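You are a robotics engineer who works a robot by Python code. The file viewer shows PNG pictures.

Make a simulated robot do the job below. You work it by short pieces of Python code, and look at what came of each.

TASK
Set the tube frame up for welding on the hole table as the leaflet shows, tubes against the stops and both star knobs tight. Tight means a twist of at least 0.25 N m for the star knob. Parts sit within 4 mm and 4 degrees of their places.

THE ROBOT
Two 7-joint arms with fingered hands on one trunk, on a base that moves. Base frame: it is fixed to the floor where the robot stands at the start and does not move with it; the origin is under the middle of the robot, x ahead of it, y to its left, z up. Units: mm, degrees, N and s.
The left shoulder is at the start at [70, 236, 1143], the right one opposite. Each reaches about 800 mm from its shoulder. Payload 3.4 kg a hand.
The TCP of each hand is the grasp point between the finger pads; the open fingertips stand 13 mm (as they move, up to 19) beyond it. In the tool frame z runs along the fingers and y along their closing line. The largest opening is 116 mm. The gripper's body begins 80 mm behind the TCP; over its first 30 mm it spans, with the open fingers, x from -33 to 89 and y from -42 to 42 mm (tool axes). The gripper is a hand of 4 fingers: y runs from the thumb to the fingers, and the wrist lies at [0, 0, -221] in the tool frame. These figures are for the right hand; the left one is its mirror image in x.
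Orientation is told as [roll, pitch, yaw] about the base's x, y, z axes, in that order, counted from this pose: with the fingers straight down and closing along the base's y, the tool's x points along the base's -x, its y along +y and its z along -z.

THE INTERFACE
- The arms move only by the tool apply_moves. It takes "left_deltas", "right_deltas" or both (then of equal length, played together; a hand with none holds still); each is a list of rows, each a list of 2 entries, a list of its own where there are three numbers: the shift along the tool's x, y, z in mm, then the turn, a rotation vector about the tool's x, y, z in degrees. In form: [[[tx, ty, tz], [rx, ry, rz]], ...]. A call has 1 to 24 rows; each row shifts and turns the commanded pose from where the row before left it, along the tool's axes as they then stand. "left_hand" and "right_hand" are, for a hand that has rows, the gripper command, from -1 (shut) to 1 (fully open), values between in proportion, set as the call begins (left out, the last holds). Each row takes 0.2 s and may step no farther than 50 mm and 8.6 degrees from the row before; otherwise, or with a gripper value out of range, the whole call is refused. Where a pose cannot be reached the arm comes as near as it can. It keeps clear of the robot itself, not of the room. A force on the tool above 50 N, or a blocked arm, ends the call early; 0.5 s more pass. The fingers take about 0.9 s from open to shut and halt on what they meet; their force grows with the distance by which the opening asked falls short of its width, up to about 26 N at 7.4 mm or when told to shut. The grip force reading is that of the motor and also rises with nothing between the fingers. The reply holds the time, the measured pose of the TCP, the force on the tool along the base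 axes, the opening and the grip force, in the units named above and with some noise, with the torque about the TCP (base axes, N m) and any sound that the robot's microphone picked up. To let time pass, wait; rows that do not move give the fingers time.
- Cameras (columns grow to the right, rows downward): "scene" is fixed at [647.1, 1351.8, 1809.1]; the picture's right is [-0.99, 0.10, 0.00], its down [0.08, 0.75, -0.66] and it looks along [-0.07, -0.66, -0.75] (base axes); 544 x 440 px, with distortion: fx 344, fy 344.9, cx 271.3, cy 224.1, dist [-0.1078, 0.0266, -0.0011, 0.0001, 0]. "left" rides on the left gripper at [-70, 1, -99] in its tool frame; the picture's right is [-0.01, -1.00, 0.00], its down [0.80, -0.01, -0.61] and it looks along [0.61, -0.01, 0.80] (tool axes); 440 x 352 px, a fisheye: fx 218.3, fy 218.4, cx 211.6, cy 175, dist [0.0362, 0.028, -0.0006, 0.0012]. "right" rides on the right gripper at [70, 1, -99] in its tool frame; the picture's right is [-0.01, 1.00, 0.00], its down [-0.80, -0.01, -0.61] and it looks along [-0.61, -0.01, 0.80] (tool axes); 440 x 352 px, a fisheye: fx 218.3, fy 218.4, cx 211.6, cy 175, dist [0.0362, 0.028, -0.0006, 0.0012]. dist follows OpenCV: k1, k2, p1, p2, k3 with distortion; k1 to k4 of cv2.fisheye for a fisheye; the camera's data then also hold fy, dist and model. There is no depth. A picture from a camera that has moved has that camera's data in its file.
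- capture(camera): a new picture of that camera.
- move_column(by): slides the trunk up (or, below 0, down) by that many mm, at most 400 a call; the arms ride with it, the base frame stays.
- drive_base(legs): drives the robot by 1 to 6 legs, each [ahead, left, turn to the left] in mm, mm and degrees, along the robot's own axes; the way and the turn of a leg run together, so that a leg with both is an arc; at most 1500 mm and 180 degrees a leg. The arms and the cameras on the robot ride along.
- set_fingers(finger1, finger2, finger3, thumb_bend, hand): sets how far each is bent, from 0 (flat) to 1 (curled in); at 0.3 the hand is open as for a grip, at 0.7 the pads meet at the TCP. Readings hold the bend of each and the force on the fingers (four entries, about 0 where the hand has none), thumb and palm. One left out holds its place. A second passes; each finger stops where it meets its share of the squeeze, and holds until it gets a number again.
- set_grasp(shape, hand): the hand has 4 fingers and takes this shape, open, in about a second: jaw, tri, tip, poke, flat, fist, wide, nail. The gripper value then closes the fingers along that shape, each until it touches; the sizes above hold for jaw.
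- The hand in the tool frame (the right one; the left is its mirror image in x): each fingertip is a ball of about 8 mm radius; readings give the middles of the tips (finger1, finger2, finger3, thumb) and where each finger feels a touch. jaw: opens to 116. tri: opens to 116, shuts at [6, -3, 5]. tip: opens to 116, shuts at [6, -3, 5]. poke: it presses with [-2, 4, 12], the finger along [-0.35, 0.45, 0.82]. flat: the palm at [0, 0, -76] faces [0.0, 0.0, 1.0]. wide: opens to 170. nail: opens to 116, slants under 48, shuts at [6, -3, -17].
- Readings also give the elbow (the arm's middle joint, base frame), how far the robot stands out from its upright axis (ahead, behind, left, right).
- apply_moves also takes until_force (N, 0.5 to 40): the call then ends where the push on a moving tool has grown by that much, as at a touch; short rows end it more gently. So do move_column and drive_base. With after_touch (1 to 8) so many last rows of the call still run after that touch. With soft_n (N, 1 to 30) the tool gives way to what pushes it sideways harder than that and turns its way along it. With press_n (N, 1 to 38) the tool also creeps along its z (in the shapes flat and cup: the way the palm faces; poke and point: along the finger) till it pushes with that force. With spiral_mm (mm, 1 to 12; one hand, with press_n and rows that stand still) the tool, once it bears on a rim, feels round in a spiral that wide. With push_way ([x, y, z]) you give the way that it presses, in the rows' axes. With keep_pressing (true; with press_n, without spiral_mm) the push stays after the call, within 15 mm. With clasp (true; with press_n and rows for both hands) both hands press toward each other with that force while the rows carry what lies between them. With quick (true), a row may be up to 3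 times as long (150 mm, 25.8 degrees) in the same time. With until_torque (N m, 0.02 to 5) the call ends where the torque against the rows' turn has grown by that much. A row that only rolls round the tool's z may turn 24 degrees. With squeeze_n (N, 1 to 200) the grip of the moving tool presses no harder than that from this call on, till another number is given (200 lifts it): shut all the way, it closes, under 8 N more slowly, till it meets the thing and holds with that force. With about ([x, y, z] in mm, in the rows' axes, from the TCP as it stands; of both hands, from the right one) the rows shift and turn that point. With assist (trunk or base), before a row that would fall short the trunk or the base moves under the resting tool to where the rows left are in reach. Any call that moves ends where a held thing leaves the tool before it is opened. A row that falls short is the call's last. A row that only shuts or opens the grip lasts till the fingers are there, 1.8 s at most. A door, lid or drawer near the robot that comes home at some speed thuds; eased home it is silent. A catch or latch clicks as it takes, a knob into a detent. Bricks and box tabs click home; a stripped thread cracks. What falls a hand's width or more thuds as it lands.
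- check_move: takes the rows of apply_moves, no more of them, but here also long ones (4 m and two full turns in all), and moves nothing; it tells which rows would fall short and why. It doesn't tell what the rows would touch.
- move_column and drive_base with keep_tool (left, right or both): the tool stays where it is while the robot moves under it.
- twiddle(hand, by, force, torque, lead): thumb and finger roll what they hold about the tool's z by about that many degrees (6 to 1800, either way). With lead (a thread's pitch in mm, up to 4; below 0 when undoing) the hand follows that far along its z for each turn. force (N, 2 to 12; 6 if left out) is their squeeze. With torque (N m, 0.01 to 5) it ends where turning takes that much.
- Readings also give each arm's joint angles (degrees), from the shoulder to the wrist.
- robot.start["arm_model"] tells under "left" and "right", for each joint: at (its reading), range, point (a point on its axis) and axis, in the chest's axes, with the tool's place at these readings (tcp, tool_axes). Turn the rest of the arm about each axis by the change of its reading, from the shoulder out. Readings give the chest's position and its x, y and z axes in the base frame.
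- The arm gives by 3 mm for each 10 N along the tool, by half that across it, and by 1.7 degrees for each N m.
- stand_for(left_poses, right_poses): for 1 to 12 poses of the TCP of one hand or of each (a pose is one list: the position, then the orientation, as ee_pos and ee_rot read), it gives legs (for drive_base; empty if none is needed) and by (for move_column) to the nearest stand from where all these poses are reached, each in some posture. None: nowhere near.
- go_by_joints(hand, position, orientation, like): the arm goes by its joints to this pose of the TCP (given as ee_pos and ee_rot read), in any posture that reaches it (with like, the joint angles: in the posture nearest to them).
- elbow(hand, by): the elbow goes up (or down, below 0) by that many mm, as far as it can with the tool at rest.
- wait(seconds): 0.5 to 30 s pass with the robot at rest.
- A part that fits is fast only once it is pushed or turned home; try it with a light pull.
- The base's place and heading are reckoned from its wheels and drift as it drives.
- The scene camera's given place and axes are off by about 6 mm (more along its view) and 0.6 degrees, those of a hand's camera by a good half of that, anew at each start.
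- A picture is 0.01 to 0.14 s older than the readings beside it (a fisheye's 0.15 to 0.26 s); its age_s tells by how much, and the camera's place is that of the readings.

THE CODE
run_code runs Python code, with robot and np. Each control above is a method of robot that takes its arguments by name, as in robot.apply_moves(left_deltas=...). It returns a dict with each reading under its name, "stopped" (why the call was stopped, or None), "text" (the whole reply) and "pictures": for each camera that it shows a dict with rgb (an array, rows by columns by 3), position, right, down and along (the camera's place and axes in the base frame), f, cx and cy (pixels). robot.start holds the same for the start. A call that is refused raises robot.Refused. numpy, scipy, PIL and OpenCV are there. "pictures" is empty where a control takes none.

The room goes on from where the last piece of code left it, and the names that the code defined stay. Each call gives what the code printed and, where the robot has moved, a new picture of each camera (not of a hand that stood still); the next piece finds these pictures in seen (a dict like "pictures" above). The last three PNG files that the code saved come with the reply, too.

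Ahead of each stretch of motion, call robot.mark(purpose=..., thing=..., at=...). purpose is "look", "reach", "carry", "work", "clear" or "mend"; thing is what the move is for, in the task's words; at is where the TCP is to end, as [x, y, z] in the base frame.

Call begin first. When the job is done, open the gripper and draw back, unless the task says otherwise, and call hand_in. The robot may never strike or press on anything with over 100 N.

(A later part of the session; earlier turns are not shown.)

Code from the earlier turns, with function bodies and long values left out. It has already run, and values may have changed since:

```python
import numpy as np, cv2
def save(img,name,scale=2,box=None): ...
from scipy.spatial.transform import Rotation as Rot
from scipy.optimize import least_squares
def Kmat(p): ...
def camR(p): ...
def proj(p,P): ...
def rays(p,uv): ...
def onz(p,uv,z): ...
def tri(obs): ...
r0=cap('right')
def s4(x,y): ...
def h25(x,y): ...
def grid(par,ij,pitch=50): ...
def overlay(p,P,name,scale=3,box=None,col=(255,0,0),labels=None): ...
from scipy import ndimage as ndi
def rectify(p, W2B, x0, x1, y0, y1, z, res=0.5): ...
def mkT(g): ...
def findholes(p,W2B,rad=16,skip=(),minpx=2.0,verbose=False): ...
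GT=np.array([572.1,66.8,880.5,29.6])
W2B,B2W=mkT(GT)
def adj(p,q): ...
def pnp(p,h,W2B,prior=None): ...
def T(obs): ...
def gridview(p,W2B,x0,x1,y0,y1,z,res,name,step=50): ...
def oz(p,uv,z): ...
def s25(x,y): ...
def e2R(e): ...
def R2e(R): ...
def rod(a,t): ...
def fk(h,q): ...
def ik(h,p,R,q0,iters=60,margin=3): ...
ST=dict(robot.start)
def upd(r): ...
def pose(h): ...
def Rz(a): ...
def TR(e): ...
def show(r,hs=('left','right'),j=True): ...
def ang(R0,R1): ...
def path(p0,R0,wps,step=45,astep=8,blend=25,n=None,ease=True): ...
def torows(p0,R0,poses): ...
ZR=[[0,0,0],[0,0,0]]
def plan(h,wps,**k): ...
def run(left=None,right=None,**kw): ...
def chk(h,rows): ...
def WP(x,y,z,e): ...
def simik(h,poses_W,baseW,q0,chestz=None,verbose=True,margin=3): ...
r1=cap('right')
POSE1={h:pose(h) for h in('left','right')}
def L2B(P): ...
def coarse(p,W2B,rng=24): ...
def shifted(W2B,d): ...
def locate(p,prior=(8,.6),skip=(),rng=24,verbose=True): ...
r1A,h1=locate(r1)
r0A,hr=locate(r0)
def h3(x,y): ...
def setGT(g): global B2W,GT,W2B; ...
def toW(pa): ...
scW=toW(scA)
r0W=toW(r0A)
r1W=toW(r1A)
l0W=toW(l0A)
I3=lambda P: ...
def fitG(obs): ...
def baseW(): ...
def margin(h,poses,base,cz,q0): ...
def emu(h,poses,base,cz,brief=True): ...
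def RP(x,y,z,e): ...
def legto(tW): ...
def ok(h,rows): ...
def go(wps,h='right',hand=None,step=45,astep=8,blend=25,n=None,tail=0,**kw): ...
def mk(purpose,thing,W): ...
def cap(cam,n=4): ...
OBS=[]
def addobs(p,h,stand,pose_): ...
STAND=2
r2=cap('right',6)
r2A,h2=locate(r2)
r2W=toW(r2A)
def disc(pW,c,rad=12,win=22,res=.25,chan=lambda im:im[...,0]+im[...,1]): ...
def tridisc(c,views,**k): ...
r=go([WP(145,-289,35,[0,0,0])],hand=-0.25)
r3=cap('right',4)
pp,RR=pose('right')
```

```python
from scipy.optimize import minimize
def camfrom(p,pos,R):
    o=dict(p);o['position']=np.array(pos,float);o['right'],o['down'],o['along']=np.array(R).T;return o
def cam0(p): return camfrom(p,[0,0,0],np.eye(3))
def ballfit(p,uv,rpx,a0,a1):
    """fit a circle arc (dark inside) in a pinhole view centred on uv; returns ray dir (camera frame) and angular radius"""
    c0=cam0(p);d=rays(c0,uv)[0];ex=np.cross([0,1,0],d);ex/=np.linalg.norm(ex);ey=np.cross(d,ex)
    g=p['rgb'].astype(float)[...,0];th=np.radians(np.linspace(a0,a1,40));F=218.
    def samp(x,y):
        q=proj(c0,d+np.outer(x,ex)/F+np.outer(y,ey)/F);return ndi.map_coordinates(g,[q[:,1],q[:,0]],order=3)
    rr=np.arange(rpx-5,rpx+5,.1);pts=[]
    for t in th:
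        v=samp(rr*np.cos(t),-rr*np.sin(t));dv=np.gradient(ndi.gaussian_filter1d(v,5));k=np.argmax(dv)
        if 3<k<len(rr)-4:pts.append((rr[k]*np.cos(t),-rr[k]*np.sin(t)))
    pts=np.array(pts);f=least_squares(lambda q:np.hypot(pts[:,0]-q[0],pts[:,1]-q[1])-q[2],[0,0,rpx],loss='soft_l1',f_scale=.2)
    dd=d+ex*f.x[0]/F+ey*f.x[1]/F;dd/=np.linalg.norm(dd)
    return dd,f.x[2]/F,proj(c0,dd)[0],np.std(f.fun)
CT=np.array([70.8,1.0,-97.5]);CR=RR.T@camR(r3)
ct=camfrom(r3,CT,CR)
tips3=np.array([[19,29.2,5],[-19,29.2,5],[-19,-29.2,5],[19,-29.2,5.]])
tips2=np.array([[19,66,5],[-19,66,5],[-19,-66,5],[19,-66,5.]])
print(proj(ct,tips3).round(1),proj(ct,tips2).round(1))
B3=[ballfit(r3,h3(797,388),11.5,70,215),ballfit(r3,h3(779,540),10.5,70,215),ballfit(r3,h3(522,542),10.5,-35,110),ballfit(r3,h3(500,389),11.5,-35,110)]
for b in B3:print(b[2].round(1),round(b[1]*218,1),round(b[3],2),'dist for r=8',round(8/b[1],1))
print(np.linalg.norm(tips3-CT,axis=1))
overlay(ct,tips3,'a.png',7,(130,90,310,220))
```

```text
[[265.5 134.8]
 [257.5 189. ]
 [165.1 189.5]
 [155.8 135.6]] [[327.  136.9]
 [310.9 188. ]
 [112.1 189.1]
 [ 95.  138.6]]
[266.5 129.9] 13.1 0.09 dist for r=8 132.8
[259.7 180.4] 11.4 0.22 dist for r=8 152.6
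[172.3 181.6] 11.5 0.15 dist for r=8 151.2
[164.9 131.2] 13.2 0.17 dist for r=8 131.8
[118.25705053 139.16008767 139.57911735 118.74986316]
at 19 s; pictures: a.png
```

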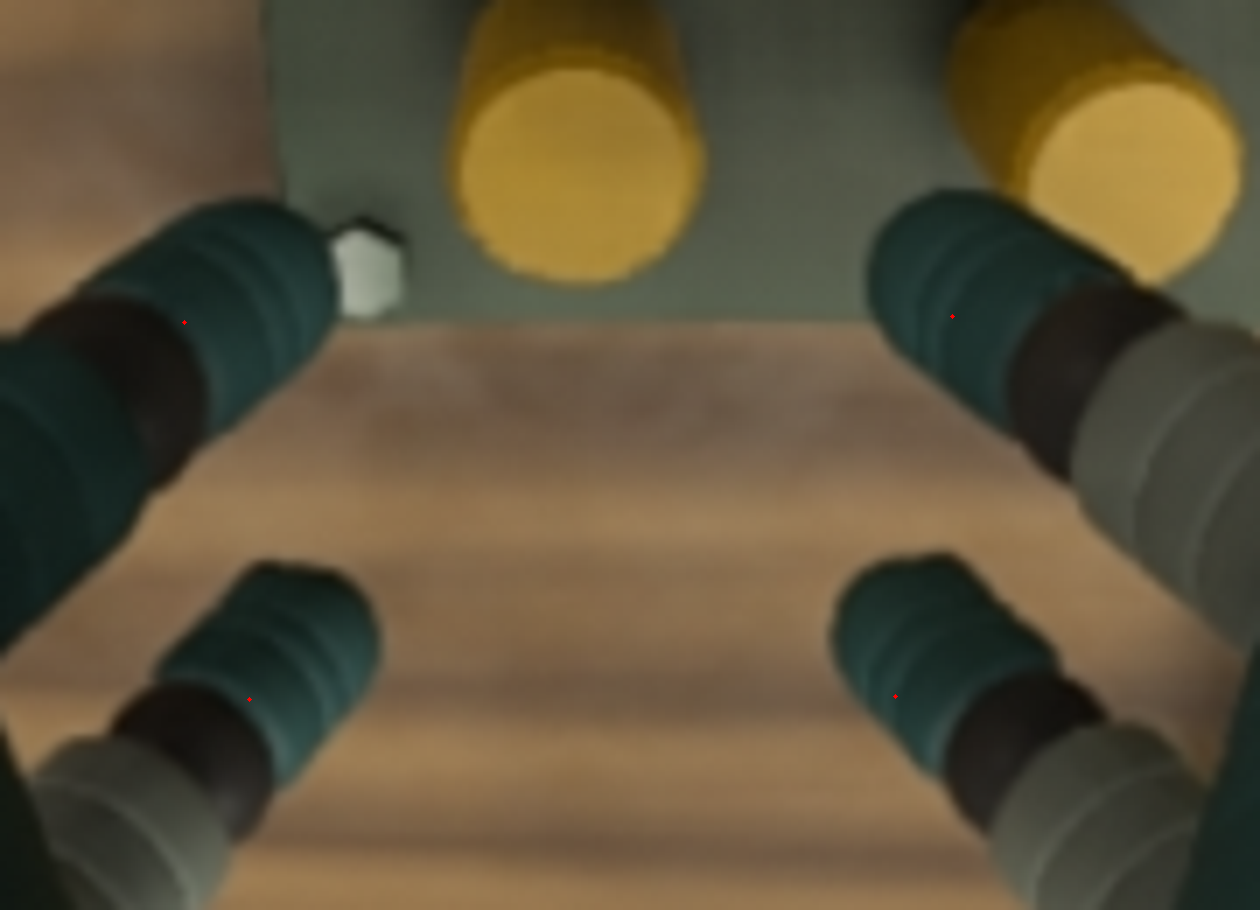

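```python
B2=[ballfit(r2,h3(975,393),10.5,40,200),ballfit(r2,h3(929,537),10,70,200),ballfit(r2,h3(369,545),10,-20,110),ballfit(r2,h3(323,402),10.5,-20,140)]
for b in B2:print(b[2].round(1),round(b[1]*218,1),round(b[3],2),'dist for r=8',round(8/b[1],1))
PINS=np.array([[x,y,-4.8] for x in(131.4,75.7) for y in(-121,-177,-233.1,-289.1)])
def r3W(q): return toW(adj(r3,q))
pa=adj(r3,np.r_[Rz(GT[3])@[-2,2,3.],0,0,0])
for it in range(3):
    pw=toW(pa);uv=np.array([proj(pw,disc(pw,c,rad=10.8))[0] for c in PINS])
    f=least_squares(lambda q:np.r_[(proj(r3W(q),PINS)-uv).ravel()/.3,q[3:]/.4],np.zeros(6));pa=adj(r3,f.x)
print(f.x.round(2),(f.fun*.3).round(1));UV3=uv
overlay(toW(pa),PINS,'a.png',3)
PTS=[dict(p=r3,P=PINS,uv=UV3,stand=2,sig=.4)]
TIPS=[(tips3,np.array([b[2] for b in B3])),(tips2,np.array([b[2] for b in B2]))]
def mount(p,X):
    R=camR(p);return camfrom(p,p['position']+R@X[:3],R@Rot.from_rotvec(np.radians(X[3:6])).as_matrix())
def calib(verbose=True):
    global HX,ZT,SG
    views=[dict(p=o['p'],P=np.c_[np.array(list(o['h'].keys()))*50.,np.zeros(len(o['h']))],uv=np.array([v[0] for v in o['h'].values()]),stand=o['stand'],sig=.15) for o in OBS]+PTS
    stands=sorted({v['stand'] for v in views});ns=len(stands);nv=len(views)
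    def res(q):
        X=q[:6];out=[X[:3]/[4,4,7],X[3:6]/.4]
        for k,v in enumerate(views):
            s=stands.index(v['stand']);g=[q[7+3*s],q[8+3*s],q[6],q[9+3*s]];e=q[7+3*ns+6*k:13+3*ns+6*k]
            out+= [(proj(adj(mount(v['p'],X),e),mkT(g)[0](v['P']))-v['uv']).ravel()/v['sig'],e[:3]/.7,e[3:]/.15]
        for tp,uv in TIPS: out.append((proj(mount(camfrom(r3,CT,CR),X),tp)-uv).ravel()/1.)
        return np.concatenate(out)
    q0=np.r_[np.zeros(6),GT[2],np.tile([GT[0],GT[1],GT[3]],ns),np.zeros(6*nv)]
    f=least_squares(res,q0,x_scale='jac');q=f.x;HX=q[:6];ZT=q[6];SG={s:np.array([q[7+3*i],q[8+3*i],q[6],q[9+3*i]]) for i,s in enumerate(stands)}
    if verbose:
        m=mount(camfrom(r3,CT,CR),HX);print('X',HX.round(2),'cam in tool',m['position'].round(2),'z',round(ZT,2),{k:v.round(2) for k,v in SG.items()})
        print(q[7+3*ns:].reshape(-1,6).round(2));print('tips res',f.fun[-16:].round(1))
calib()
```

```text
[323.2 131.4] 12.0 0.61 dist for r=8 145.6
[309.6 179.6] 10.7 0.72 dist for r=8 163.2
[121.9 181.8] 10.6 0.12 dist for r=8 164.3
[107.3 134.2] 11.9 0.15 dist for r=8 146.7
[ 0.29  0.3   2.55  0.35 -0.15 -0.14] [ 0.1 -0.3  0.4 -0.1 -0.4  0.8  0.6 -0.5 -0.2  0.1  0.   0.2 -0.2  0.1
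 -0.4 -0.3  0.3 -0.1 -0.1]
X [-2.83  4.54 -9.36 -0.05 -0.13  0.31] cam in tool [  72.91   -1.81 -107.69] z 885.35 {0: array([574.03,  66.63, 885.35,  29.81]), 1: array([572.45,  84.54, 885.35,  31.71]), 2: array([574.73,  75.53, 885.35,  30.92])}
[[ 0.    0.    0.07 -0.01  0.04  0.  ]
 [-0.    0.   -0.6   0.07 -0.01 -0.  ]
 [-0.01 -0.06  0.42 -0.13 -0.    0.06]
 [ 0.01  0.06  0.11  0.08 -0.01 -0.06]]
tips res [-0.1 -0.3 -0.4  0.5  0.3  0.3  0.2 -0.6  0.2  0.1 -0.3  0.4  0.   0.4
 -0.1 -0.4]
at 19 s; pictures: a.png
```

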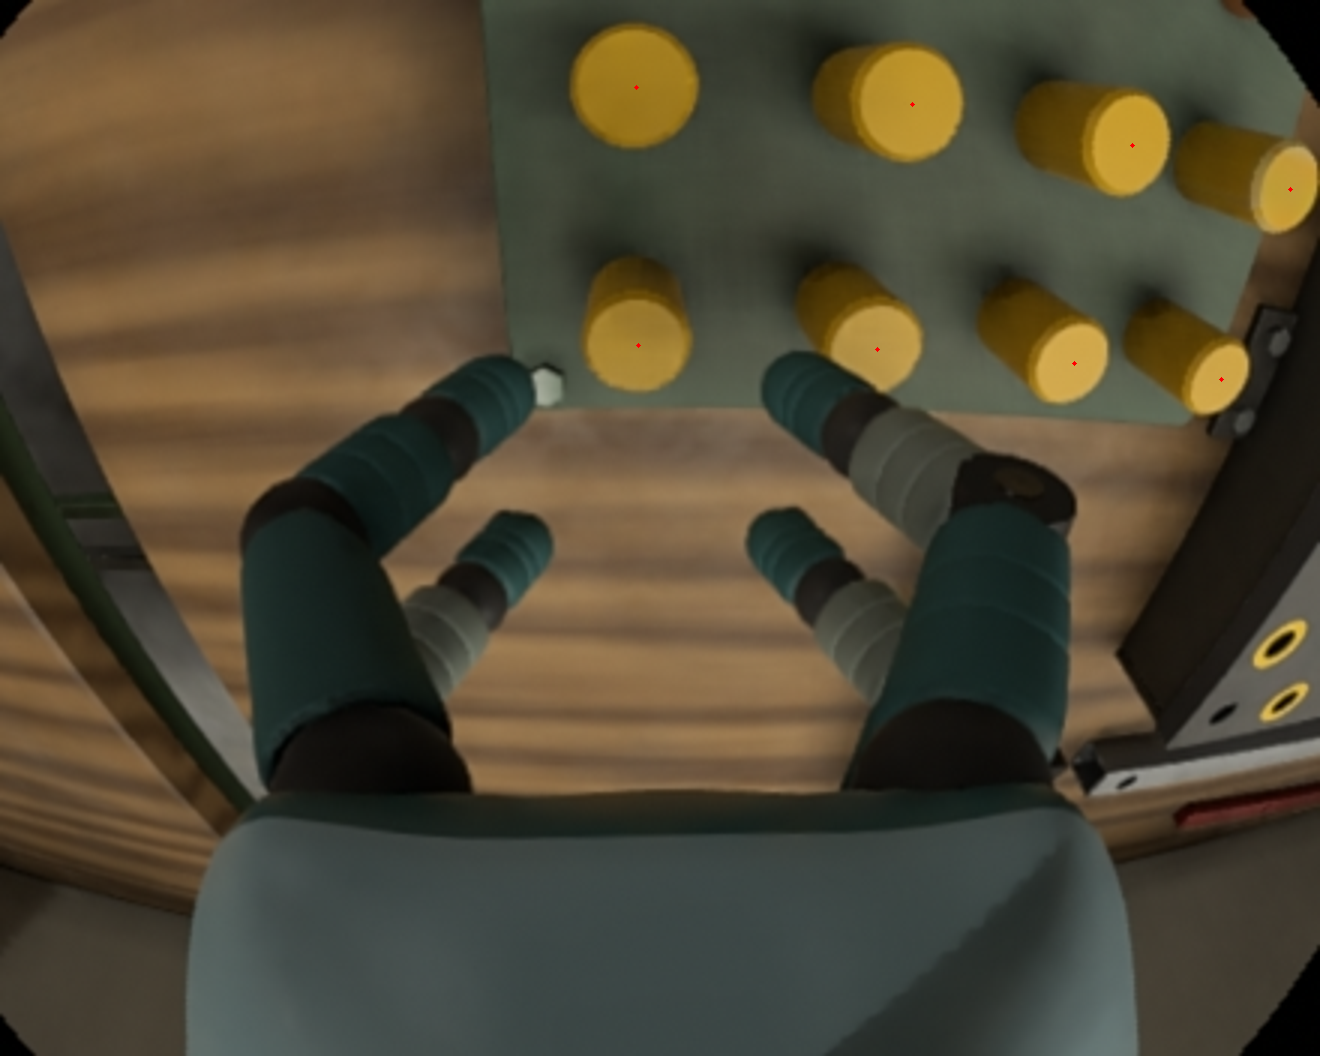

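```python
setGT(SG[2])
CM=mount(camfrom(r3,CT,CR),HX)
def onx(uv,x,cm=None):
    cm=cm or CM;r=rays(cm,uv);t=(x-cm['position'][0])/r[:,0];return (cm['position']+r*t[:,None]).round(1)
print('finger1 line',onx([h3(797,388),h3(857,430),h3(905,475),h3(985,520)],19))
print('thumb line',onx([h3(500,389),h3(440,432),h3(380,485),h3(310,530)],19))
def hcam(n=3,cam='right'):
    p=cap(cam,n);m=mount(p,HX);m['raw']=p;return m
def tcp_from(camW):
    """hand pose in the table frame from a camera pose in the table frame"""
    R=camR(camW)@camR(CM).T;return camW['position']-R@CM['position'],R
pw=toW(pa) if False else None
m=mount(r3,HX);mw=toW(m)
f=least_squares(lambda q:np.r_[(proj(adj(mw,q),PINS)-UV3).ravel()/.3,q[3:]/.3],np.zeros(6));print(f.x.round(2))
p,R=tcp_from(adj(mw,f.x));print(p.round(2),R2e(R).round(2));show(r,['right'])
```

```text
finger1 line [[ 19.   28.7   5.8]
 [ 19.   36.1 -10.7]
 [ 19.   40.1 -25. ]
 [ 19.   49.1 -37. ]]
thumb line [[ 19.  -28.8   6.7]
 [ 19.  -36.6  -9.8]
 [ 19.  -42.5 -26.1]
 [ 19.  -50.1 -37.5]]
[-0.37 -0.1  -0.1   0.13 -0.21 -0.08]
[ 148.92 -287.26   26.57] [ 0.13 -0.01  0.2 ]
right W [ 148.6 -286.9   26. ] rot [-0.   0.2  0.3] F [-0.3  0.2  0.6] T [-0.02  0.03 -0.03] w 42.4 g 0.0 ff [0.0, 0.0, 0.0, 0.0, 0.1, 0.1]
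   q [48.6, 90.6, -73.9, 95.2, -92.0, 64.9, 105.9] elbow [-126. -337.  377.]
  > right joints allow a turn about the tool's z of: [60.0, -270.0]
at 19 s; pictures: none, as the robot has not moved
```

```python
print(list(r['pictures'].keys()))
def pose(h):
    if h=='right':
        p=robot.capture(camera='right')['pictures']['right']
        R=camR(p)@CR.T;return p['position']-R@CT,R
    return np.array(ST[h+'_ee_pos'],float),e2R(ST[h+'_ee_rot'])
def poseW():
    p,R=pose('right');return B2W(p),Rz(-GT[3])@R
def gw(w): return w/58.-1
def at(Pt,e,off):
    """hand pose that puts the tool point off at table point Pt"""
    R=TR(e);return W2B(Pt)-R@np.array(off,float),R
PINCH=[19,0,5]
r=go([at([131.5,-289.1,-2],[0,0,0],PINCH),at([131.5,-289.1,-18],[0,0,0],PINCH)],hand=gw(37),step=14,blend=8);show(r,['right'])
r=run(right=[ZR],right_hand=-1);show(r,['right']);print(ST['right_fingertips'],ST['right_bend'])
g1=hcam()
save(g1['rgb'],'a.png',3)
```

```text
[]
right W [ 148.9 -287.8  -12.1] rot [ 0.1 -0.2 -0.3] F [-0.3  0.5  0.1] T [-0.01  0.01  0.01] w 36.7 g 0.0 ff [0.0, 0.1, 0.1, 0.0, 0.1, 0.1]
   q [45.5, 86.9, -76.0, 91.1, -93.3, 59.2, 106.2] elbow [-115. -331.  362.]
  > right joints allow a turn about the tool's z of: [60.0, -270.0]
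right W [ 149.1 -287.5  -11.8] rot [ 0.1 -0.2 -0.3] F [ 0.1 -0.1 -0.4] T [ 0.    0.   -0.03] w 16.9 g 4.9 ff [0.3, 0.0, 0.0, 0.0, 0.1, 0.1]
   q [45.5, 86.9, -75.9, 91.1, -93.3, 59.3, 106.3] elbow [-115. -331.  362.]
  > right joints allow a turn about the tool's z of: [60.0, -270.0]
[[19.0, 19.2, 3.3], [-18.8, 7.8, 4.3], [-18.9, -8.7, 4.7], [19.0, -20.1, 5.6]] [0.63, 0.7, 0.7, 0.61]
at 23 s; pictures: scene, right, a.png
```

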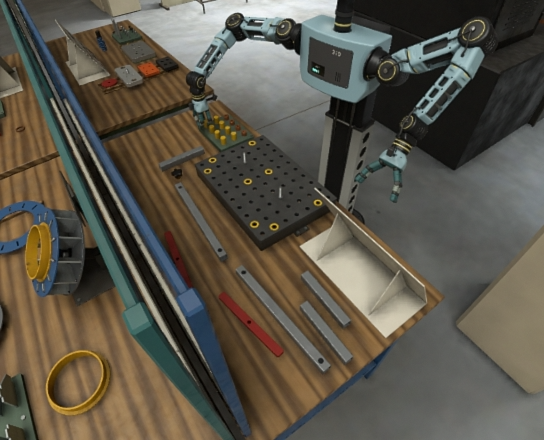

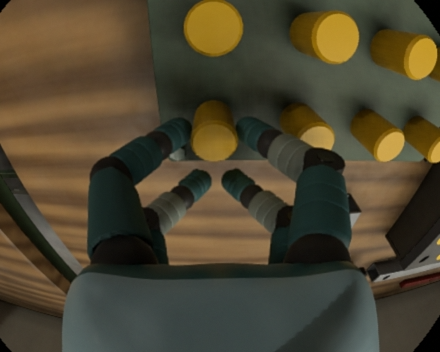

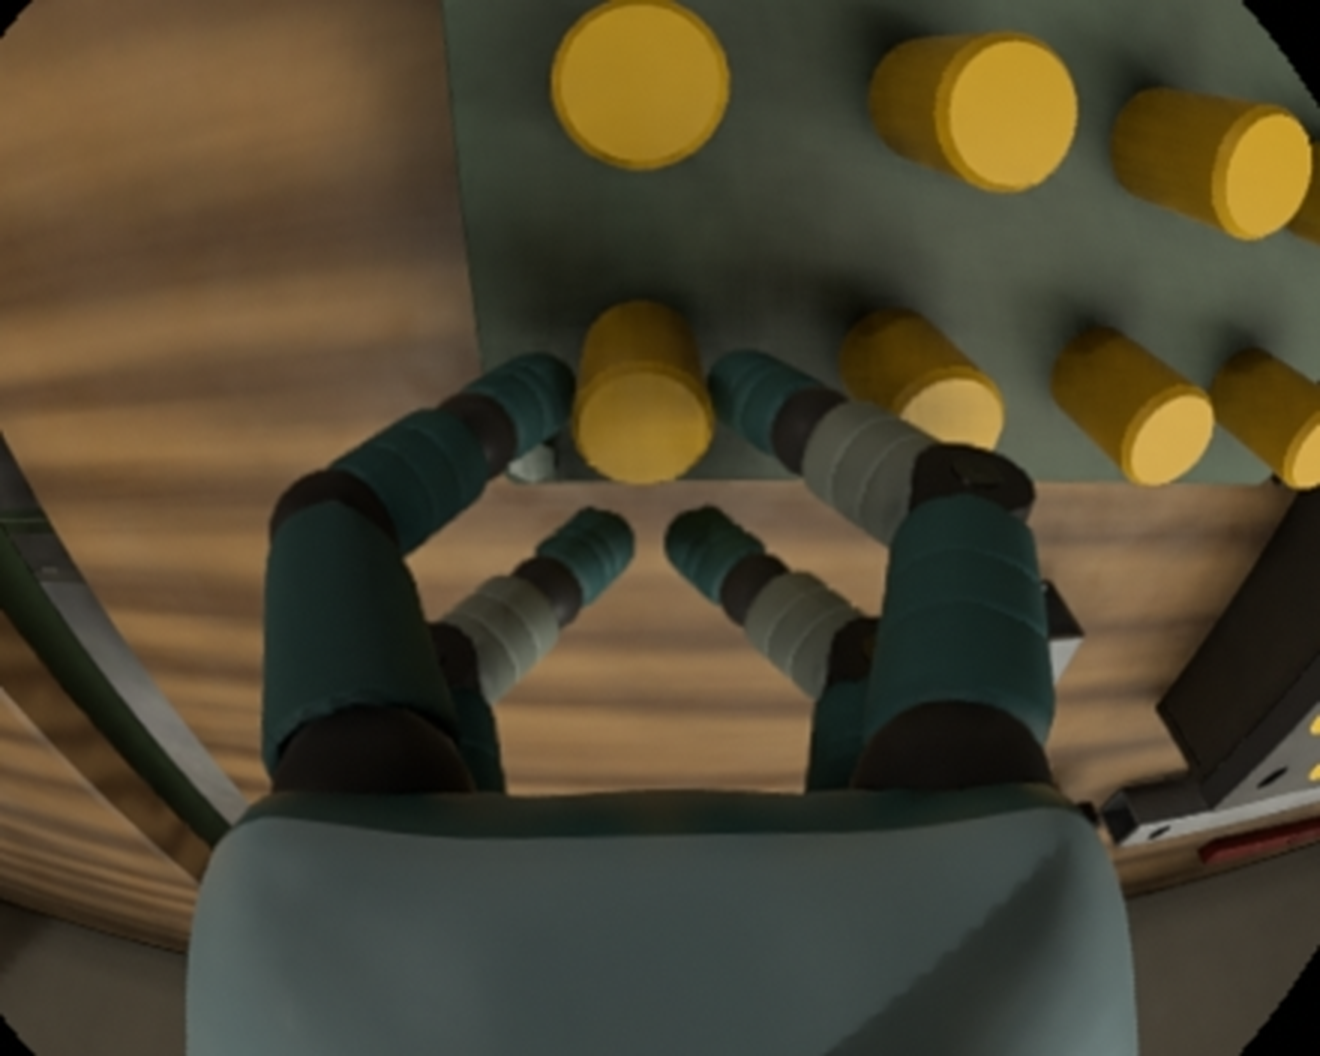

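```python
r=upd(robot.wait(seconds=0.5));print(r['text']);p,R=poseW();print(p.round(2),R2e(R).round(2))
```

```text
t: 23.3
left_ee_pos: [226.3, 587.7, 1037.0]
left_ee_rot: [0.2, -44.3, 41.8]
left_force: [0.3, -0.1, 0.5]
left_mean force: [-0.06, -0.36, -0.06]
left_torque: [0.03, -0.02, -0.02]
left_width: 115.7
left_grasp_force: 0.1
left_shape: jaw
left_bend: [0.3, 0.3, 0.3, 0.3]
left_finger forces: [0.0, 0.1, 0.0, 0.0, 0.1, 0.0]
left_fingertips: [[-19.2, 65.9, 5.2], [19.1, 65.9, 4.2], [19.8, -65.5, 4.5], [-19.6, -66.0, 5.4]]
left_joint angles: [20.5, 133.2, -63.6, 143.9, -14.5, -15.5, -148.5]
left_elbow: [-55.1, 389.7, 1434.7]
right_ee_pos: [850.6, -93.1, 871.3]
right_ee_rot: [0.0, -0.2, 30.7]
right_force: [0.3, 0.4, 0.3]
right_mean force: [-0.06, 0.24, 0.02]
right_torque: [0.02, -0.04, -0.04]
right_width: 15.7
right_grasp_force: 26.0
right_shape: tri
right_bend: [0.65, 0.72, 0.72, 0.62]
right_finger forces: [22.9, 0.0, 0.0, 0.1, 23.0, 0.0]
right_fingertips: [[19.1, 15.4, 4.4], [-19.7, 4.5, 3.6], [-19.2, -5.2, 3.0], [19.1, -17.8, 2.6]]
right_touch: [[19.0, 10.7, 4.0], -, -, [19.4, -13.4, 3.4]]
right_joint angles: [45.5, 86.9, -76.0, 91.1, -93.3, 59.2, 106.3]
right_elbow: [645.9, -267.7, 1247.4]
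trunk travel left (down, up): [-780.0, 160.0]
robot x, y, heading: [229.4, 43.2, 42.0]
stands out: [411.0, 263.0, 522.0, 576.0]
chest position: [231.5, 39.9, 1272.7]
chest axes: [[0.7421, 0.6703, -0.0013], [-0.6703, 0.7421, 0.0006], [0.0014, 0.0005, 1.0]]
[ 149.21 -287.51  -12.28] [ 0.08 -0.22 -0.27]
at 23 s; pictures: scene
```

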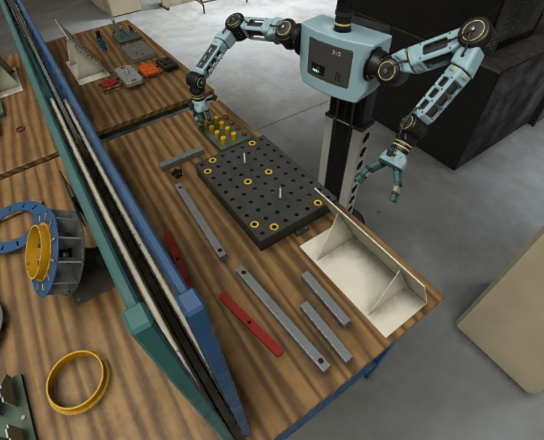

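```python
g1=hcam();G1=poseW()
mk('carry','stop',[319,50,28])
p,R=pose('right')
w=[(p+[0,0,30],R)]
rows1=torows(p,R,[(p+[0,0,z],R) for z in(5,14,28)])
p1=p+[0,0,28]
ps=path(p1,R,[(p+[0,0,105],R),at([300,50,90],[0,0,15],PINCH),at([300,50,65],[0,0,15],PINCH)],step=42,blend=35)
rows=rows1+torows(p1,R,ps);ok('right',rows)
r=run(right=rows);show(r,['right']);print(ST['right_fingertips'],ST.get('right_touch'))
g2=hcam()
save(np.hstack([g1['rgb'][40:200,130:300],g2['rgb'][40:200,130:300]]),'a.png',4)
```

```text
right W [315.5  56.   69.3] rot [-0.2  0.1 15.2] F [-0.1  0.2 -2. ] T [ 0.04  0.01 -0.01] w 15.6 g 25.8 ff [23.1, 0.1, 0.0, 0.1, 23.0, 0.0]
   q [70.7, 24.9, -71.3, 55.2, -110.3, 88.3, 113.7] elbow [  59. -112.  310.]
  > right joints allow a turn about the tool's z of: [60.0, -280.0]
[[19.1, 15.4, 4.4], [-19.7, 4.5, 3.6], [-19.2, -5.2, 3.0], [19.1, -17.8, 2.6]] [[18.8, 10.5, 4.1], None, None, [19.9, -12.4, 3.1]]
at 27 s; pictures: scene, right, a.png
```

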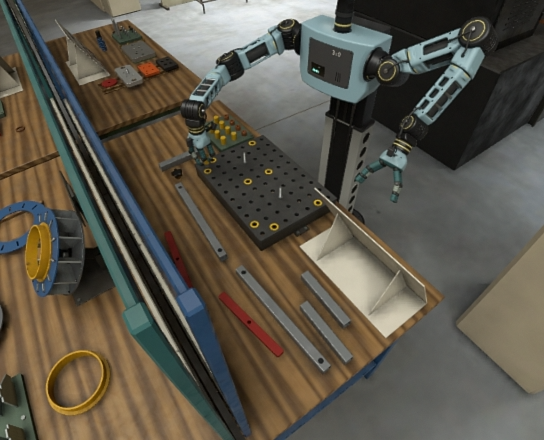

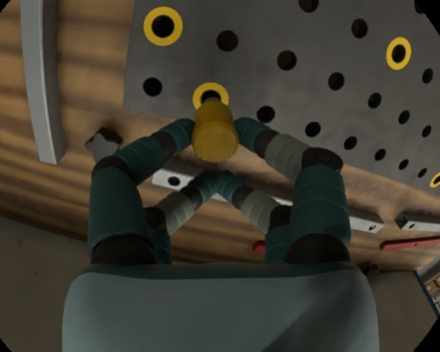

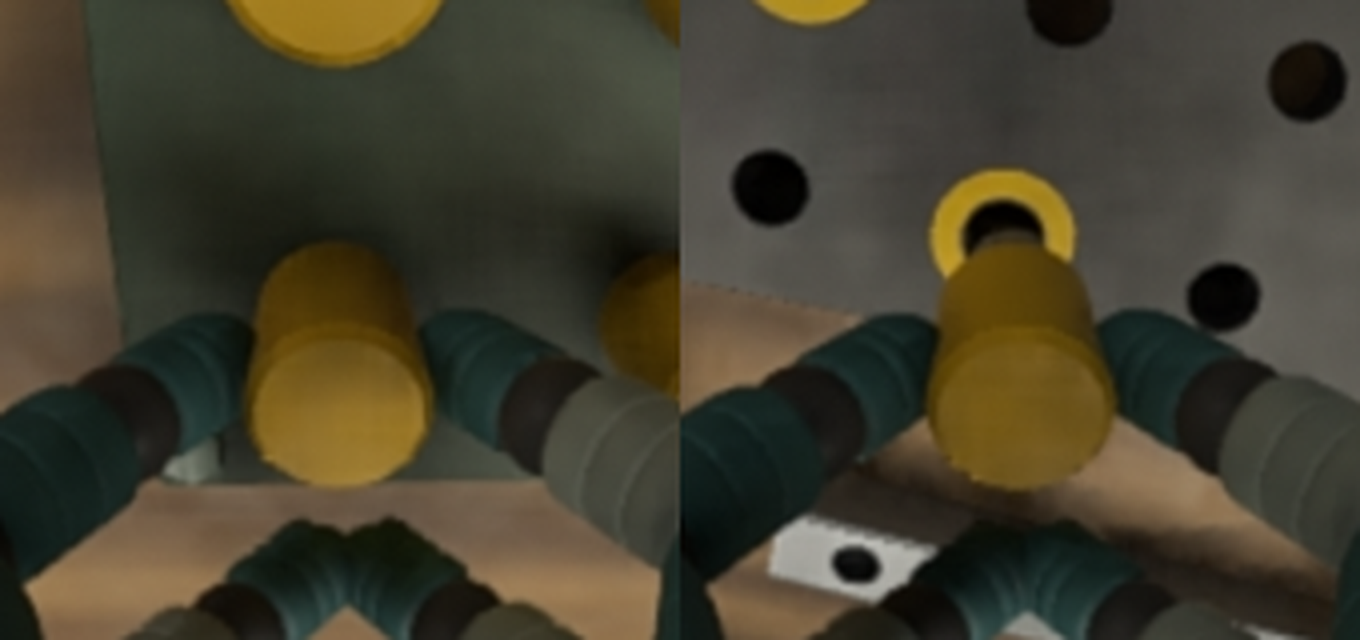

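```python
def toolview(p): 
    o=dict(CM);o['rgb']=p['rgb'];return o
def circle_pts(c,r,n=24,a0=0,a1=360):
    t=np.radians(np.linspace(a0,a1,n));return np.c_[c[0]+r*np.cos(t),c[1]+r*np.sin(t),np.full(n,c[2])]
def held(p,ztop,r=12,length=35,ch=1.2,x0=(19,-1)):
    """fit x,y of an upright yellow/orange cylinder in the tool frame from its outline (top far rim, bottom near rim)"""
    v=toolview(p);im=p['rgb'].astype(float);g=np.clip((im[...,0]-im[...,2])/(im.sum(2)+20),0,1)
    def edge(c,rr,a0,a1):
        out=[]
        for t in np.radians(np.linspace(a0,a1,15)):
            s=np.arange(rr-3,rr+3,.05);P=np.c_[c[0]+s*np.cos(t),c[1]+s*np.sin(t),np.full(len(s),c[2])];q=proj(v,P)
            val=ndi.gaussian_filter1d(ndi.map_coordinates(g,[q[:,1],q[:,0]],order=1),5);k=np.argmin(np.gradient(val));out.append(P[k,:2])
        return np.array(out)
    res=[]
    for z,a0,a1 in((ztop+ch*.5,110,250),(ztop+length,-70,70)):
        c=np.array([x0[0],x0[1],z])
        for it in range(2):
            P=edge(c,r,a0,a1);f=least_squares(lambda q:np.hypot(*(P-q).T)-(r if z>ztop+2 else r-.3),c[:2],loss='cauchy',f_scale=.2);c[:2]=f.x
        res.append(c.copy())
    return res
ztop=G1[0][2]-(-4.8)
offg=G1[1].T@(np.array([131.5,-289.1,-4.8])-G1[0]);print('from arm',offg.round(2))
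print(held(g1,offg[2]),held(g2,offg[2]))
gA,h=locate(g2,prior=(2,.3),rng=6);p,R=tcp_from(toW(gA));print(p.round(2),R2e(R).round(2),poseW()[0].round(2))
addobs(g2['raw'],h,STAND,None)
v=toolview(g2);c=offg
P=np.vstack([circle_pts(c+[0,0,1.2],12),circle_pts(c+[0,0,35],12),circle_pts(c+[0,0,55],8,9,-60,60)])
overlay(v,P,'a.png',9,(170,70,260,170))
```

```text
from arm [17.68 -1.66 -7.55]
[array([16.11013361, -0.74274158, -6.94854681]), array([17.71664279, -2.24597387, 27.45145319])] [array([15.97118779, -1.1290725 , -6.94854681]), array([17.25093795, -1.48181362, 27.45145319])]
holes 16 coarse (1, -3) dpos(W) [-1.57  1.5   1.54] drot(W) [ 0.02 -0.15  0.07] rms 0.084
[314.22  57.64  71.05] [-0.17 -0.03 15.26] [315.54  56.02  69.32]
at 27 s; pictures: a.png
```

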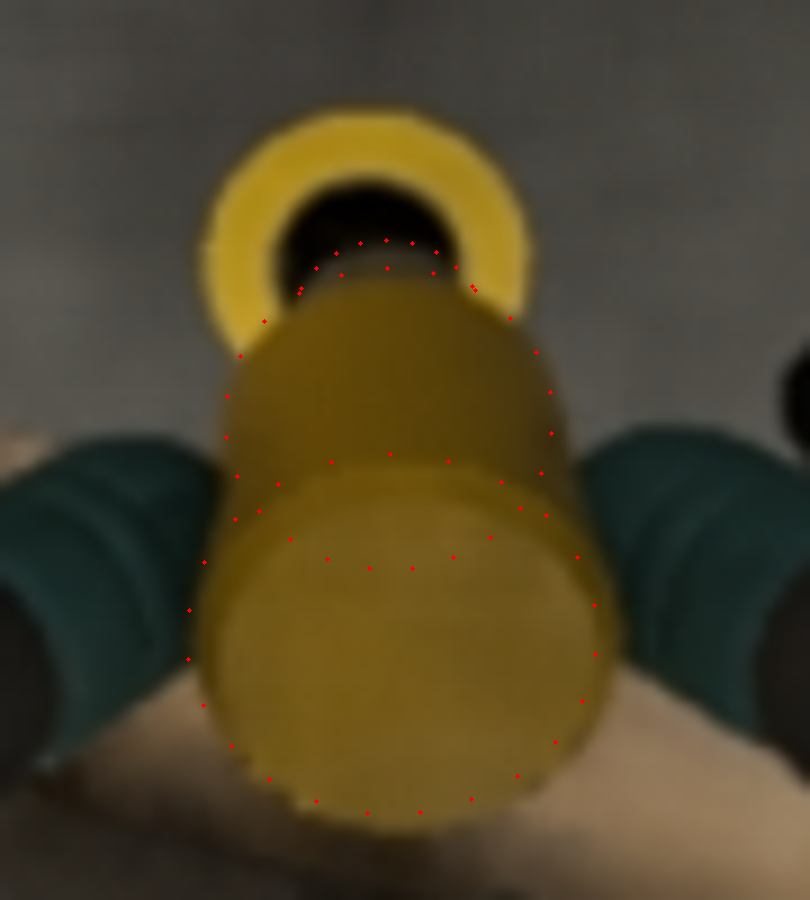

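```python
def pinpnp(m,P,rad=11.2):
    mw=toW(m);pw=mw
    for it in range(2):
        vis=[c for c in P if (lambda q:12<q[0]<428 and 12<q[1]<260)(proj(pw,c)[0])]
        vis=np.array(vis);uv=np.array([proj(pw,disc(pw,c,rad=rad))[0] for c in vis])
        f=least_squares(lambda q:np.r_[(proj(adj(mw,q),vis)-uv).ravel()/.3,q[:3]/2,q[3:]/.2],np.zeros(6),loss='soft_l1');pw=adj(mw,f.x)
    return pw,vis,uv,f.x,(f.fun[:uv.size]*.3).round(1)
pw,vis,uv,q,e=pinpnp(g1,PINS[[0,1,4,5,6,7]]);print(q.round(2),e)
p,R=tcp_from(pw);print(p.round(2),G1[0].round(2),(R.T@(PINS[3]-p)).round(2))
PTS.append(dict(p=g1['raw'],P=vis,uv=uv,stand=2,sig=.4))
for zt in(-7.5,-8.5,-9.5): print(zt,np.round(held(g2,zt,r=12.5),2))
calib()
```

```text
[ 0.06 -1.24 -0.92 -0.13  0.02  0.19] [ 0.2 -0.4 -0.2  0.2  0.2 -0.1 -0.2  0.1]
[ 149.22 -288.76  -13.23] [ 149.21 -287.51  -12.28] [17.79 -0.37 -8.49]
-7.5 [[16.85 -0.91 -6.9 ]
 [16.34 -1.41 27.5 ]]
-8.5 [[17.64 -0.91 -7.9 ]
 [16.63 -1.44 26.5 ]]
-9.5 [[18.31 -0.99 -8.9 ]
 [16.93 -1.47 25.5 ]]
X [-2.53  4.49 -9.28 -0.08 -0.25  0.4 ] cam in tool [  72.9    -1.51 -107.6 ] z 885.09 {0: array([574.96,  66.43, 885.09,  29.67]), 1: array([572.59,  84.56, 885.09,  31.57]), 2: array([575.19,  76.65, 885.09,  30.69])}
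[[-0.   -0.    0.06  0.01  0.05 -0.  ]
 [-0.   -0.   -0.75  0.09  0.03  0.  ]
 [ 0.64  0.26  0.3  -0.1   0.02 -0.03]
 [-0.78  0.56  1.27  0.12 -0.06 -0.01]
 [-0.21  0.11  0.02  0.09  0.02 -0.12]
 [ 0.35 -0.92 -0.9  -0.17 -0.05  0.09]]
tips res [-0.2 -0.4 -0.3  0.4  0.3  0.4  0.1 -0.5  0.3 -0.2 -0.1  0.2  0.1  0.5
 -0.1 -0.3]
at 27 s; pictures: none, as the robot has not moved
```

```python
setGT(SG[2]);CM=mount(camfrom(r3,CT,CR),HX)
def fix(skip=(),n=3,rng=8,verbose=True,prior=(3,.25),add=True):
    """picture + true hand pose in the table frame; sets local correction"""
    global CORR
    m=hcam(n);a,h=locate(m,prior=prior,rng=rng,skip=skip,verbose=verbose);aw=toW(a);p,R=tcp_from(aw);p0,R0=poseW()
    CORR=(p-p0,R@R0.T)
    if add and len(h)>=8: addobs(m['raw'],h,STAND,None)
    if verbose:print('true',p.round(2),R2e(R).round(2),'corr',CORR[0].round(2))
    return m,aw,p,R
CORR=(np.zeros(3),np.eye(3))
def atc(Pt,e,off):
    R=e2R(e) if np.ndim(e)==1 else e
    p=np.asarray(Pt,float)-R@np.array(off,float)-CORR[0]
    return W2B(p),Rz(GT[3])@CORR[1].T@R
def trueW():
    p,R=poseW();return p+CORR[0],CORR[1]@R
m,aw,p,R=fix(add=False)
t,b=held(m,-8.5,r=12.5);print(t.round(2),b.round(2))
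off=np.array([(t[0]+b[0])/2,(t[1]+b[1])/2,26.5])
r=go([atc([300,50,26],[0,0,15],off)],step=12)
m,aw,p,R=fix(add=False);print('head bottom at',(p+R@off).round(2))
overlay(aw,np.vstack([circle_pts([300,50,0],8),[p+R@off]]),'a.png',9,(170,60,260,170))
```

```text
holes 16 coarse (0, -2) dpos(W) [-0.41  0.96  1.38] drot(W) [ 0.05 -0.12 -0.01] rms 0.083
true [314.16  57.6   71.12] [-0.13 -0.02 15.41] corr [-0.19  1.05  1.54]
[17.3  -1.08 -7.9 ] [16.55 -1.4  26.5 ]
holes 13 coarse (2, 1) dpos(W) [-1.25  0.45 -1.04] drot(W) [-0.04 -0.2   0.06] rms 0.092
true [315.54  54.24  51.76] [-0.24  0.1  14.91] corr [-0.88  0.44 -0.81]
head bottom at [299.49  48.57  25.29]
at 29 s; pictures: scene, right, a.png
```

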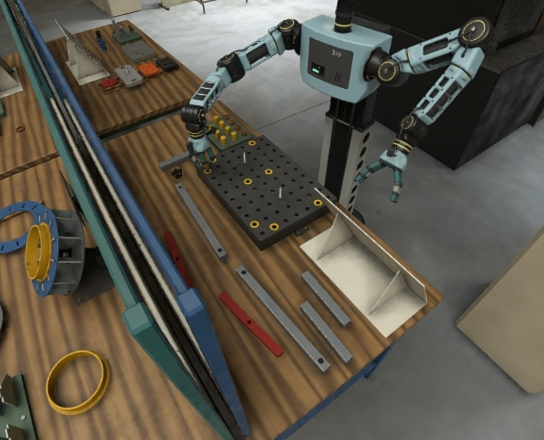

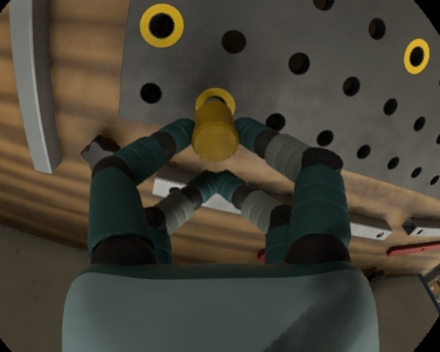

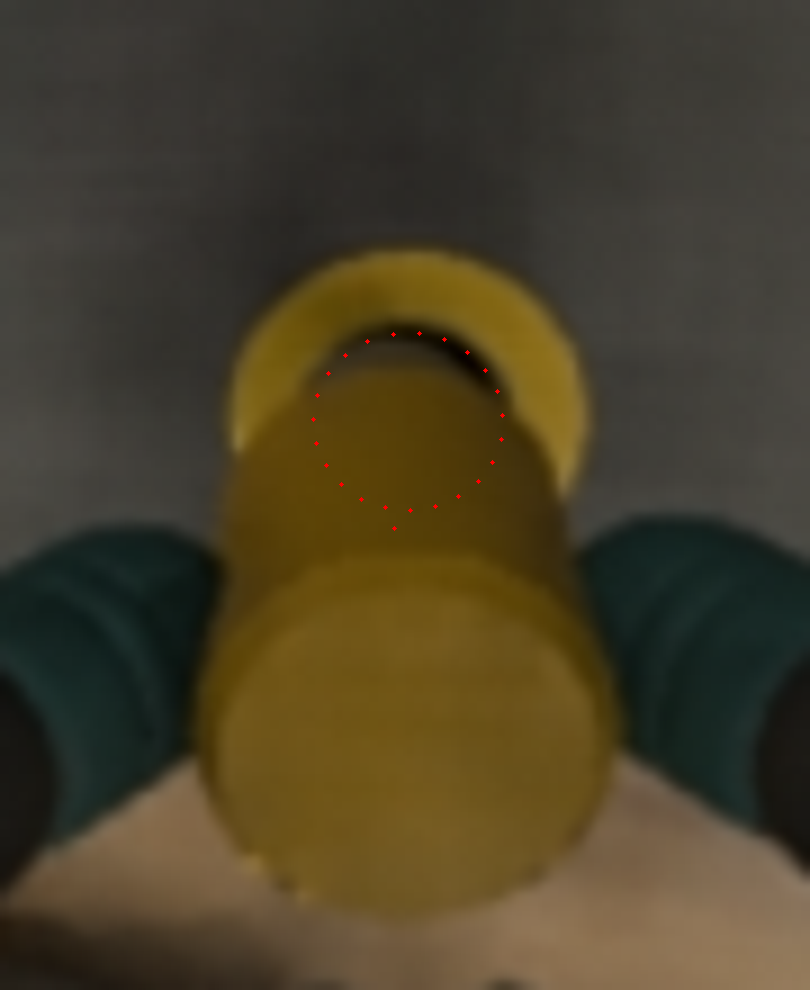

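```python
def down(Pxy,e,off,z0,z1,step=5,f=6,first=True):
    p,R=pose('right');zs=np.linspace(z0,z1,max(2,int(np.ceil(abs(z1-z0)/step))+1))
    ps=[atc([Pxy[0],Pxy[1],z],e,off) for z in zs]
    rows=torows(p,R,ps);return run(right=rows,until_force=f)
r=down([300,50],[0,0,15],off,24,-2);show(r,['right'])
p,R=trueW();print('head bottom at',(p+R@off).round(2))
```

```text
right W [318.1  56.   24.9] rot [ 0.2 -0.1 14.9] F [-1.1  0.7  0.6] T [ 0.06  0.02 -0.03] w 15.8 g 25.7 ff [24.6, 0.1, 0.0, 0.0, 23.6, 0.1]
   q [67.5, 22.1, -72.2, 48.6, -111.3, 82.4, 111.1] elbow [  57. -103.  297.]
  > right joints allow a turn about the tool's z of: [60.0, -280.0]
head bottom at [301.25  50.96  -2.5 ]
at 31 s; pictures: scene, right
```

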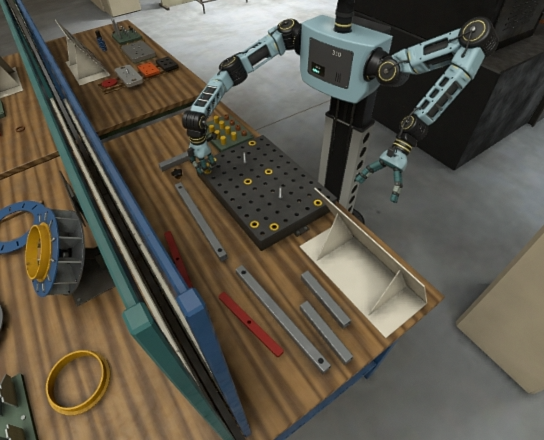

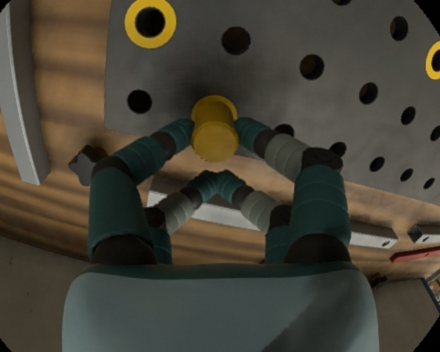

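```python
m,aw,p,R=fix();t,b=held(m,-8.5,r=12.5);print(t.round(2),b.round(2),(p+R@t).round(2),(p+R@b).round(2))
overlay(aw,np.vstack([circle_pts([300,50,0],12.5),circle_pts([300,50,34],12.5)]),'a.png',9,(170,70,260,170))
```

```text
holes 10 coarse (1, -1) dpos(W) [-0.98 -0.78  1.67] drot(W) [ 0.06 -0.02 -0.05] rms 0.082
true [317.12  55.31  26.59] [ 0.21 -0.09 14.89] corr [-0.94 -0.72  1.71]
[17.77 -0.74 -7.9 ] [21.51 -1.34 26.5 ] [300.13  50.    34.46] [2.9669e+02 4.8590e+01 5.0000e-02]
at 31 s; pictures: a.png
```

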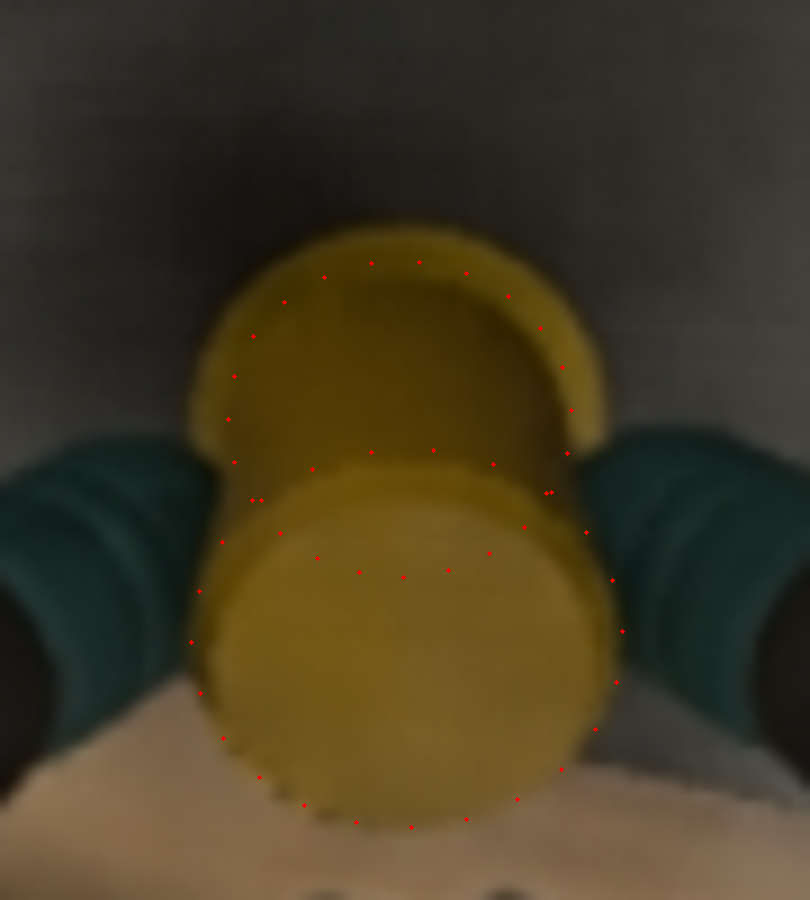

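```python
def Wp(P): return W2B(np.array(P,float))
def release(w=37,up=30):
    p,R=pose('right');mk('clear','stop',B2W(p)+[0,0,up])
    return run(right=[ZR],right_hand=gw(w))
def up(dz):
    p,R=pose('right');return (p+[0,0,dz],R)
def fetch(P,thing='stop',yaw=0,zc=75,depth=13,w=37,first=True,hover=15):
    """from the present place (fingers open) to a round part with its top at P, and pinch it"""
    global CORR
    mk('reach',thing,np.array(P)+Rz(yaw)@[19,0,-depth+5])
    p,R=poseW();CORR=(np.array(TRAYCORR,float),np.eye(3));e=[0,0,yaw]
    wps=[]
    if first and p[2]<zc-5: wps.append(up(zc-p[2]))
    wps+=[atc([P[0],P[1],max(zc-25,P[2]+hover+20)],e,PINCH),atc([P[0],P[1],P[2]+hover],e,PINCH)]
    r=go(wps,hand=gw(w),blend=30)
    if r['stopped']: show(r,['right']);raise RuntimeError('stopped')
    p,R=trueW();print('hover err',(p+R@PINCH-[P[0],P[1],P[2]+hover]).round(1))
    r=go([atc([P[0],P[1],P[2]+4],e,PINCH),atc([P[0],P[1],P[2]-depth],e,PINCH)],step=13,blend=5)
    if r['stopped']: show(r,['right']);raise RuntimeError('stopped')
    r=run(right=[ZR,ZR,ZR],right_hand=-1)
    p,R=trueW();off=R.T@(np.array(P)-p)
    print('grip',ST['right_finger forces'],ST.get('right_touch'),'top in tool',off.round(1))
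    if min(ST['right_finger forces'][0],ST['right_finger forces'][4])<8: raise RuntimeError('weak grip')
    return off
TRAYCORR=[0,-.6,-.3]
def carry(H,yaw,off,length=35,zc=100,thing='stop',via=(),hov=31):
    global CORR
    mk('carry',thing,np.array([H[0],H[1],H[2]+off[2]+length])+Rz(yaw)@[off[0],0,0])
    p,R=pose('right');z0=B2W(p)[2];CORR=(np.zeros(3),np.eye(3));e=[0,0,yaw];ob=np.array(off)+[0,0,length]
    rows=torows(p,R,[(p+[0,0,z],R) for z in(5,14,28)]);p1=p+[0,0,28]
    wps=[(p+[0,0,zc-z0],R)]+list(via)+[atc([H[0],H[1],max(zc-ob[2],H[2]+hov+22)],e,ob),atc([H[0],H[1],H[2]+hov],e,ob)]
    rows+=torows(p1,R,path(p1,R,wps,step=42,blend=30))
    if len(rows)<=24: ok('right',rows)
    else: ok('right',torows(p,R,[(p1,R)]+path(p1,R,wps,step=80,astep=16,blend=30)))
    r=run(right=rows)
    if r['stopped']: show(r,['right']);raise RuntimeError('stopped')
    print('F',ST['right_force'],ST['right_finger forces'],'q',ST['right_joint angles'])
def insert(H,yaw,off,skip=(),length=35):
    m,aw,p,R=fix(skip=skip);t,b=held(m,off[2],r=12.5,x0=off[:2]);print('held',t.round(1),b.round(1))
    if np.hypot(*(t[:2]-off[:2]))>2.5: raise RuntimeError('shifted')
    o=np.array([t[0],t[1],off[2]+length])
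    z=(p+R@o)[2];print('at',(p+R@o).round(1))
    r=down(H,[0,0,yaw],o,z-4,H[2]-2.5);F=Rz(-GT[3])@ST['right_force'];print(r['stopped'],F.round(1))
    m,aw,p,R=fix(skip=skip,verbose=False,add=False);t,b=held(m,off[2],r=12.5,x0=off[:2]);top=p+R@(t-[0,0,.6]);print('top now',top.round(1))
    return top
release()
off=fetch(PINS[7]);carry([250,0,0],45,off)
```

```text
hover err [ 2.7 -3.1  0.2]
grip [12.7, 0.1, 0.0, 0.0, 12.6, 0.1] [[18.8, 9.9, 4.2], None, None, [19.9, -14.2, 3.6]] top in tool [18.1 -1.3 -6.5]
F [0.2, -0.5, -1.2] [24.2, 0.1, 0.1, 0.1, 24.2, 0.0] q [61.7, 41.1, -67.0, 80.8, -111.5, 89.4, 92.0]
at 44 s; pictures: scene, right
```

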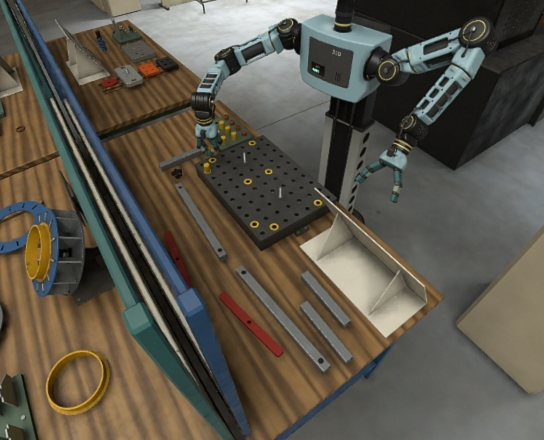

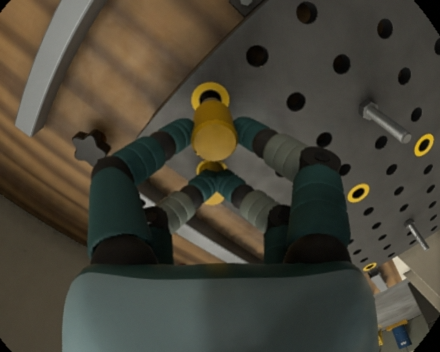

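```python
PLACED=[(6,1)]
top=insert([250,0,0],45,off,skip=PLACED+[(5,0)]);show(ST|{'stopped':None},['right'])
```

```text
holes 25 coarse (0, 0) dpos(W) [ 0.37 -0.19  0.14] drot(W) [-0.04 -0.04  0.08] rms 0.074
true [260.03  15.33  61.71] [-0.16 -0.29 44.82] corr [ 0.36 -0.18  0.13]
held [16.6 -1.2 -5.9] [16.3 -2.1 28.5]
at [249.2   2.8  33.1]
None [ 0.9  1.9 -0.7]
top now [2.495e+02 1.000e-01 3.340e+01]
right W [261.1  12.4  27. ] rot [ 0.1  0.  45.2] F [ 0.9  1.9 -0.7] T [ 0.05  0.01 -0.04] w 13.2 g 25.9 ff [25.1, 0.0, 0.0, 0.1, 23.7, 0.0]
   q [59.2, 39.5, -68.3, 76.8, -112.9, 85.5, 89.9] elbow [  26. -183.  283.]
  > right joints allow a turn about the tool's z of: [80.0, -260.0]
at 47 s; pictures: scene, right
```

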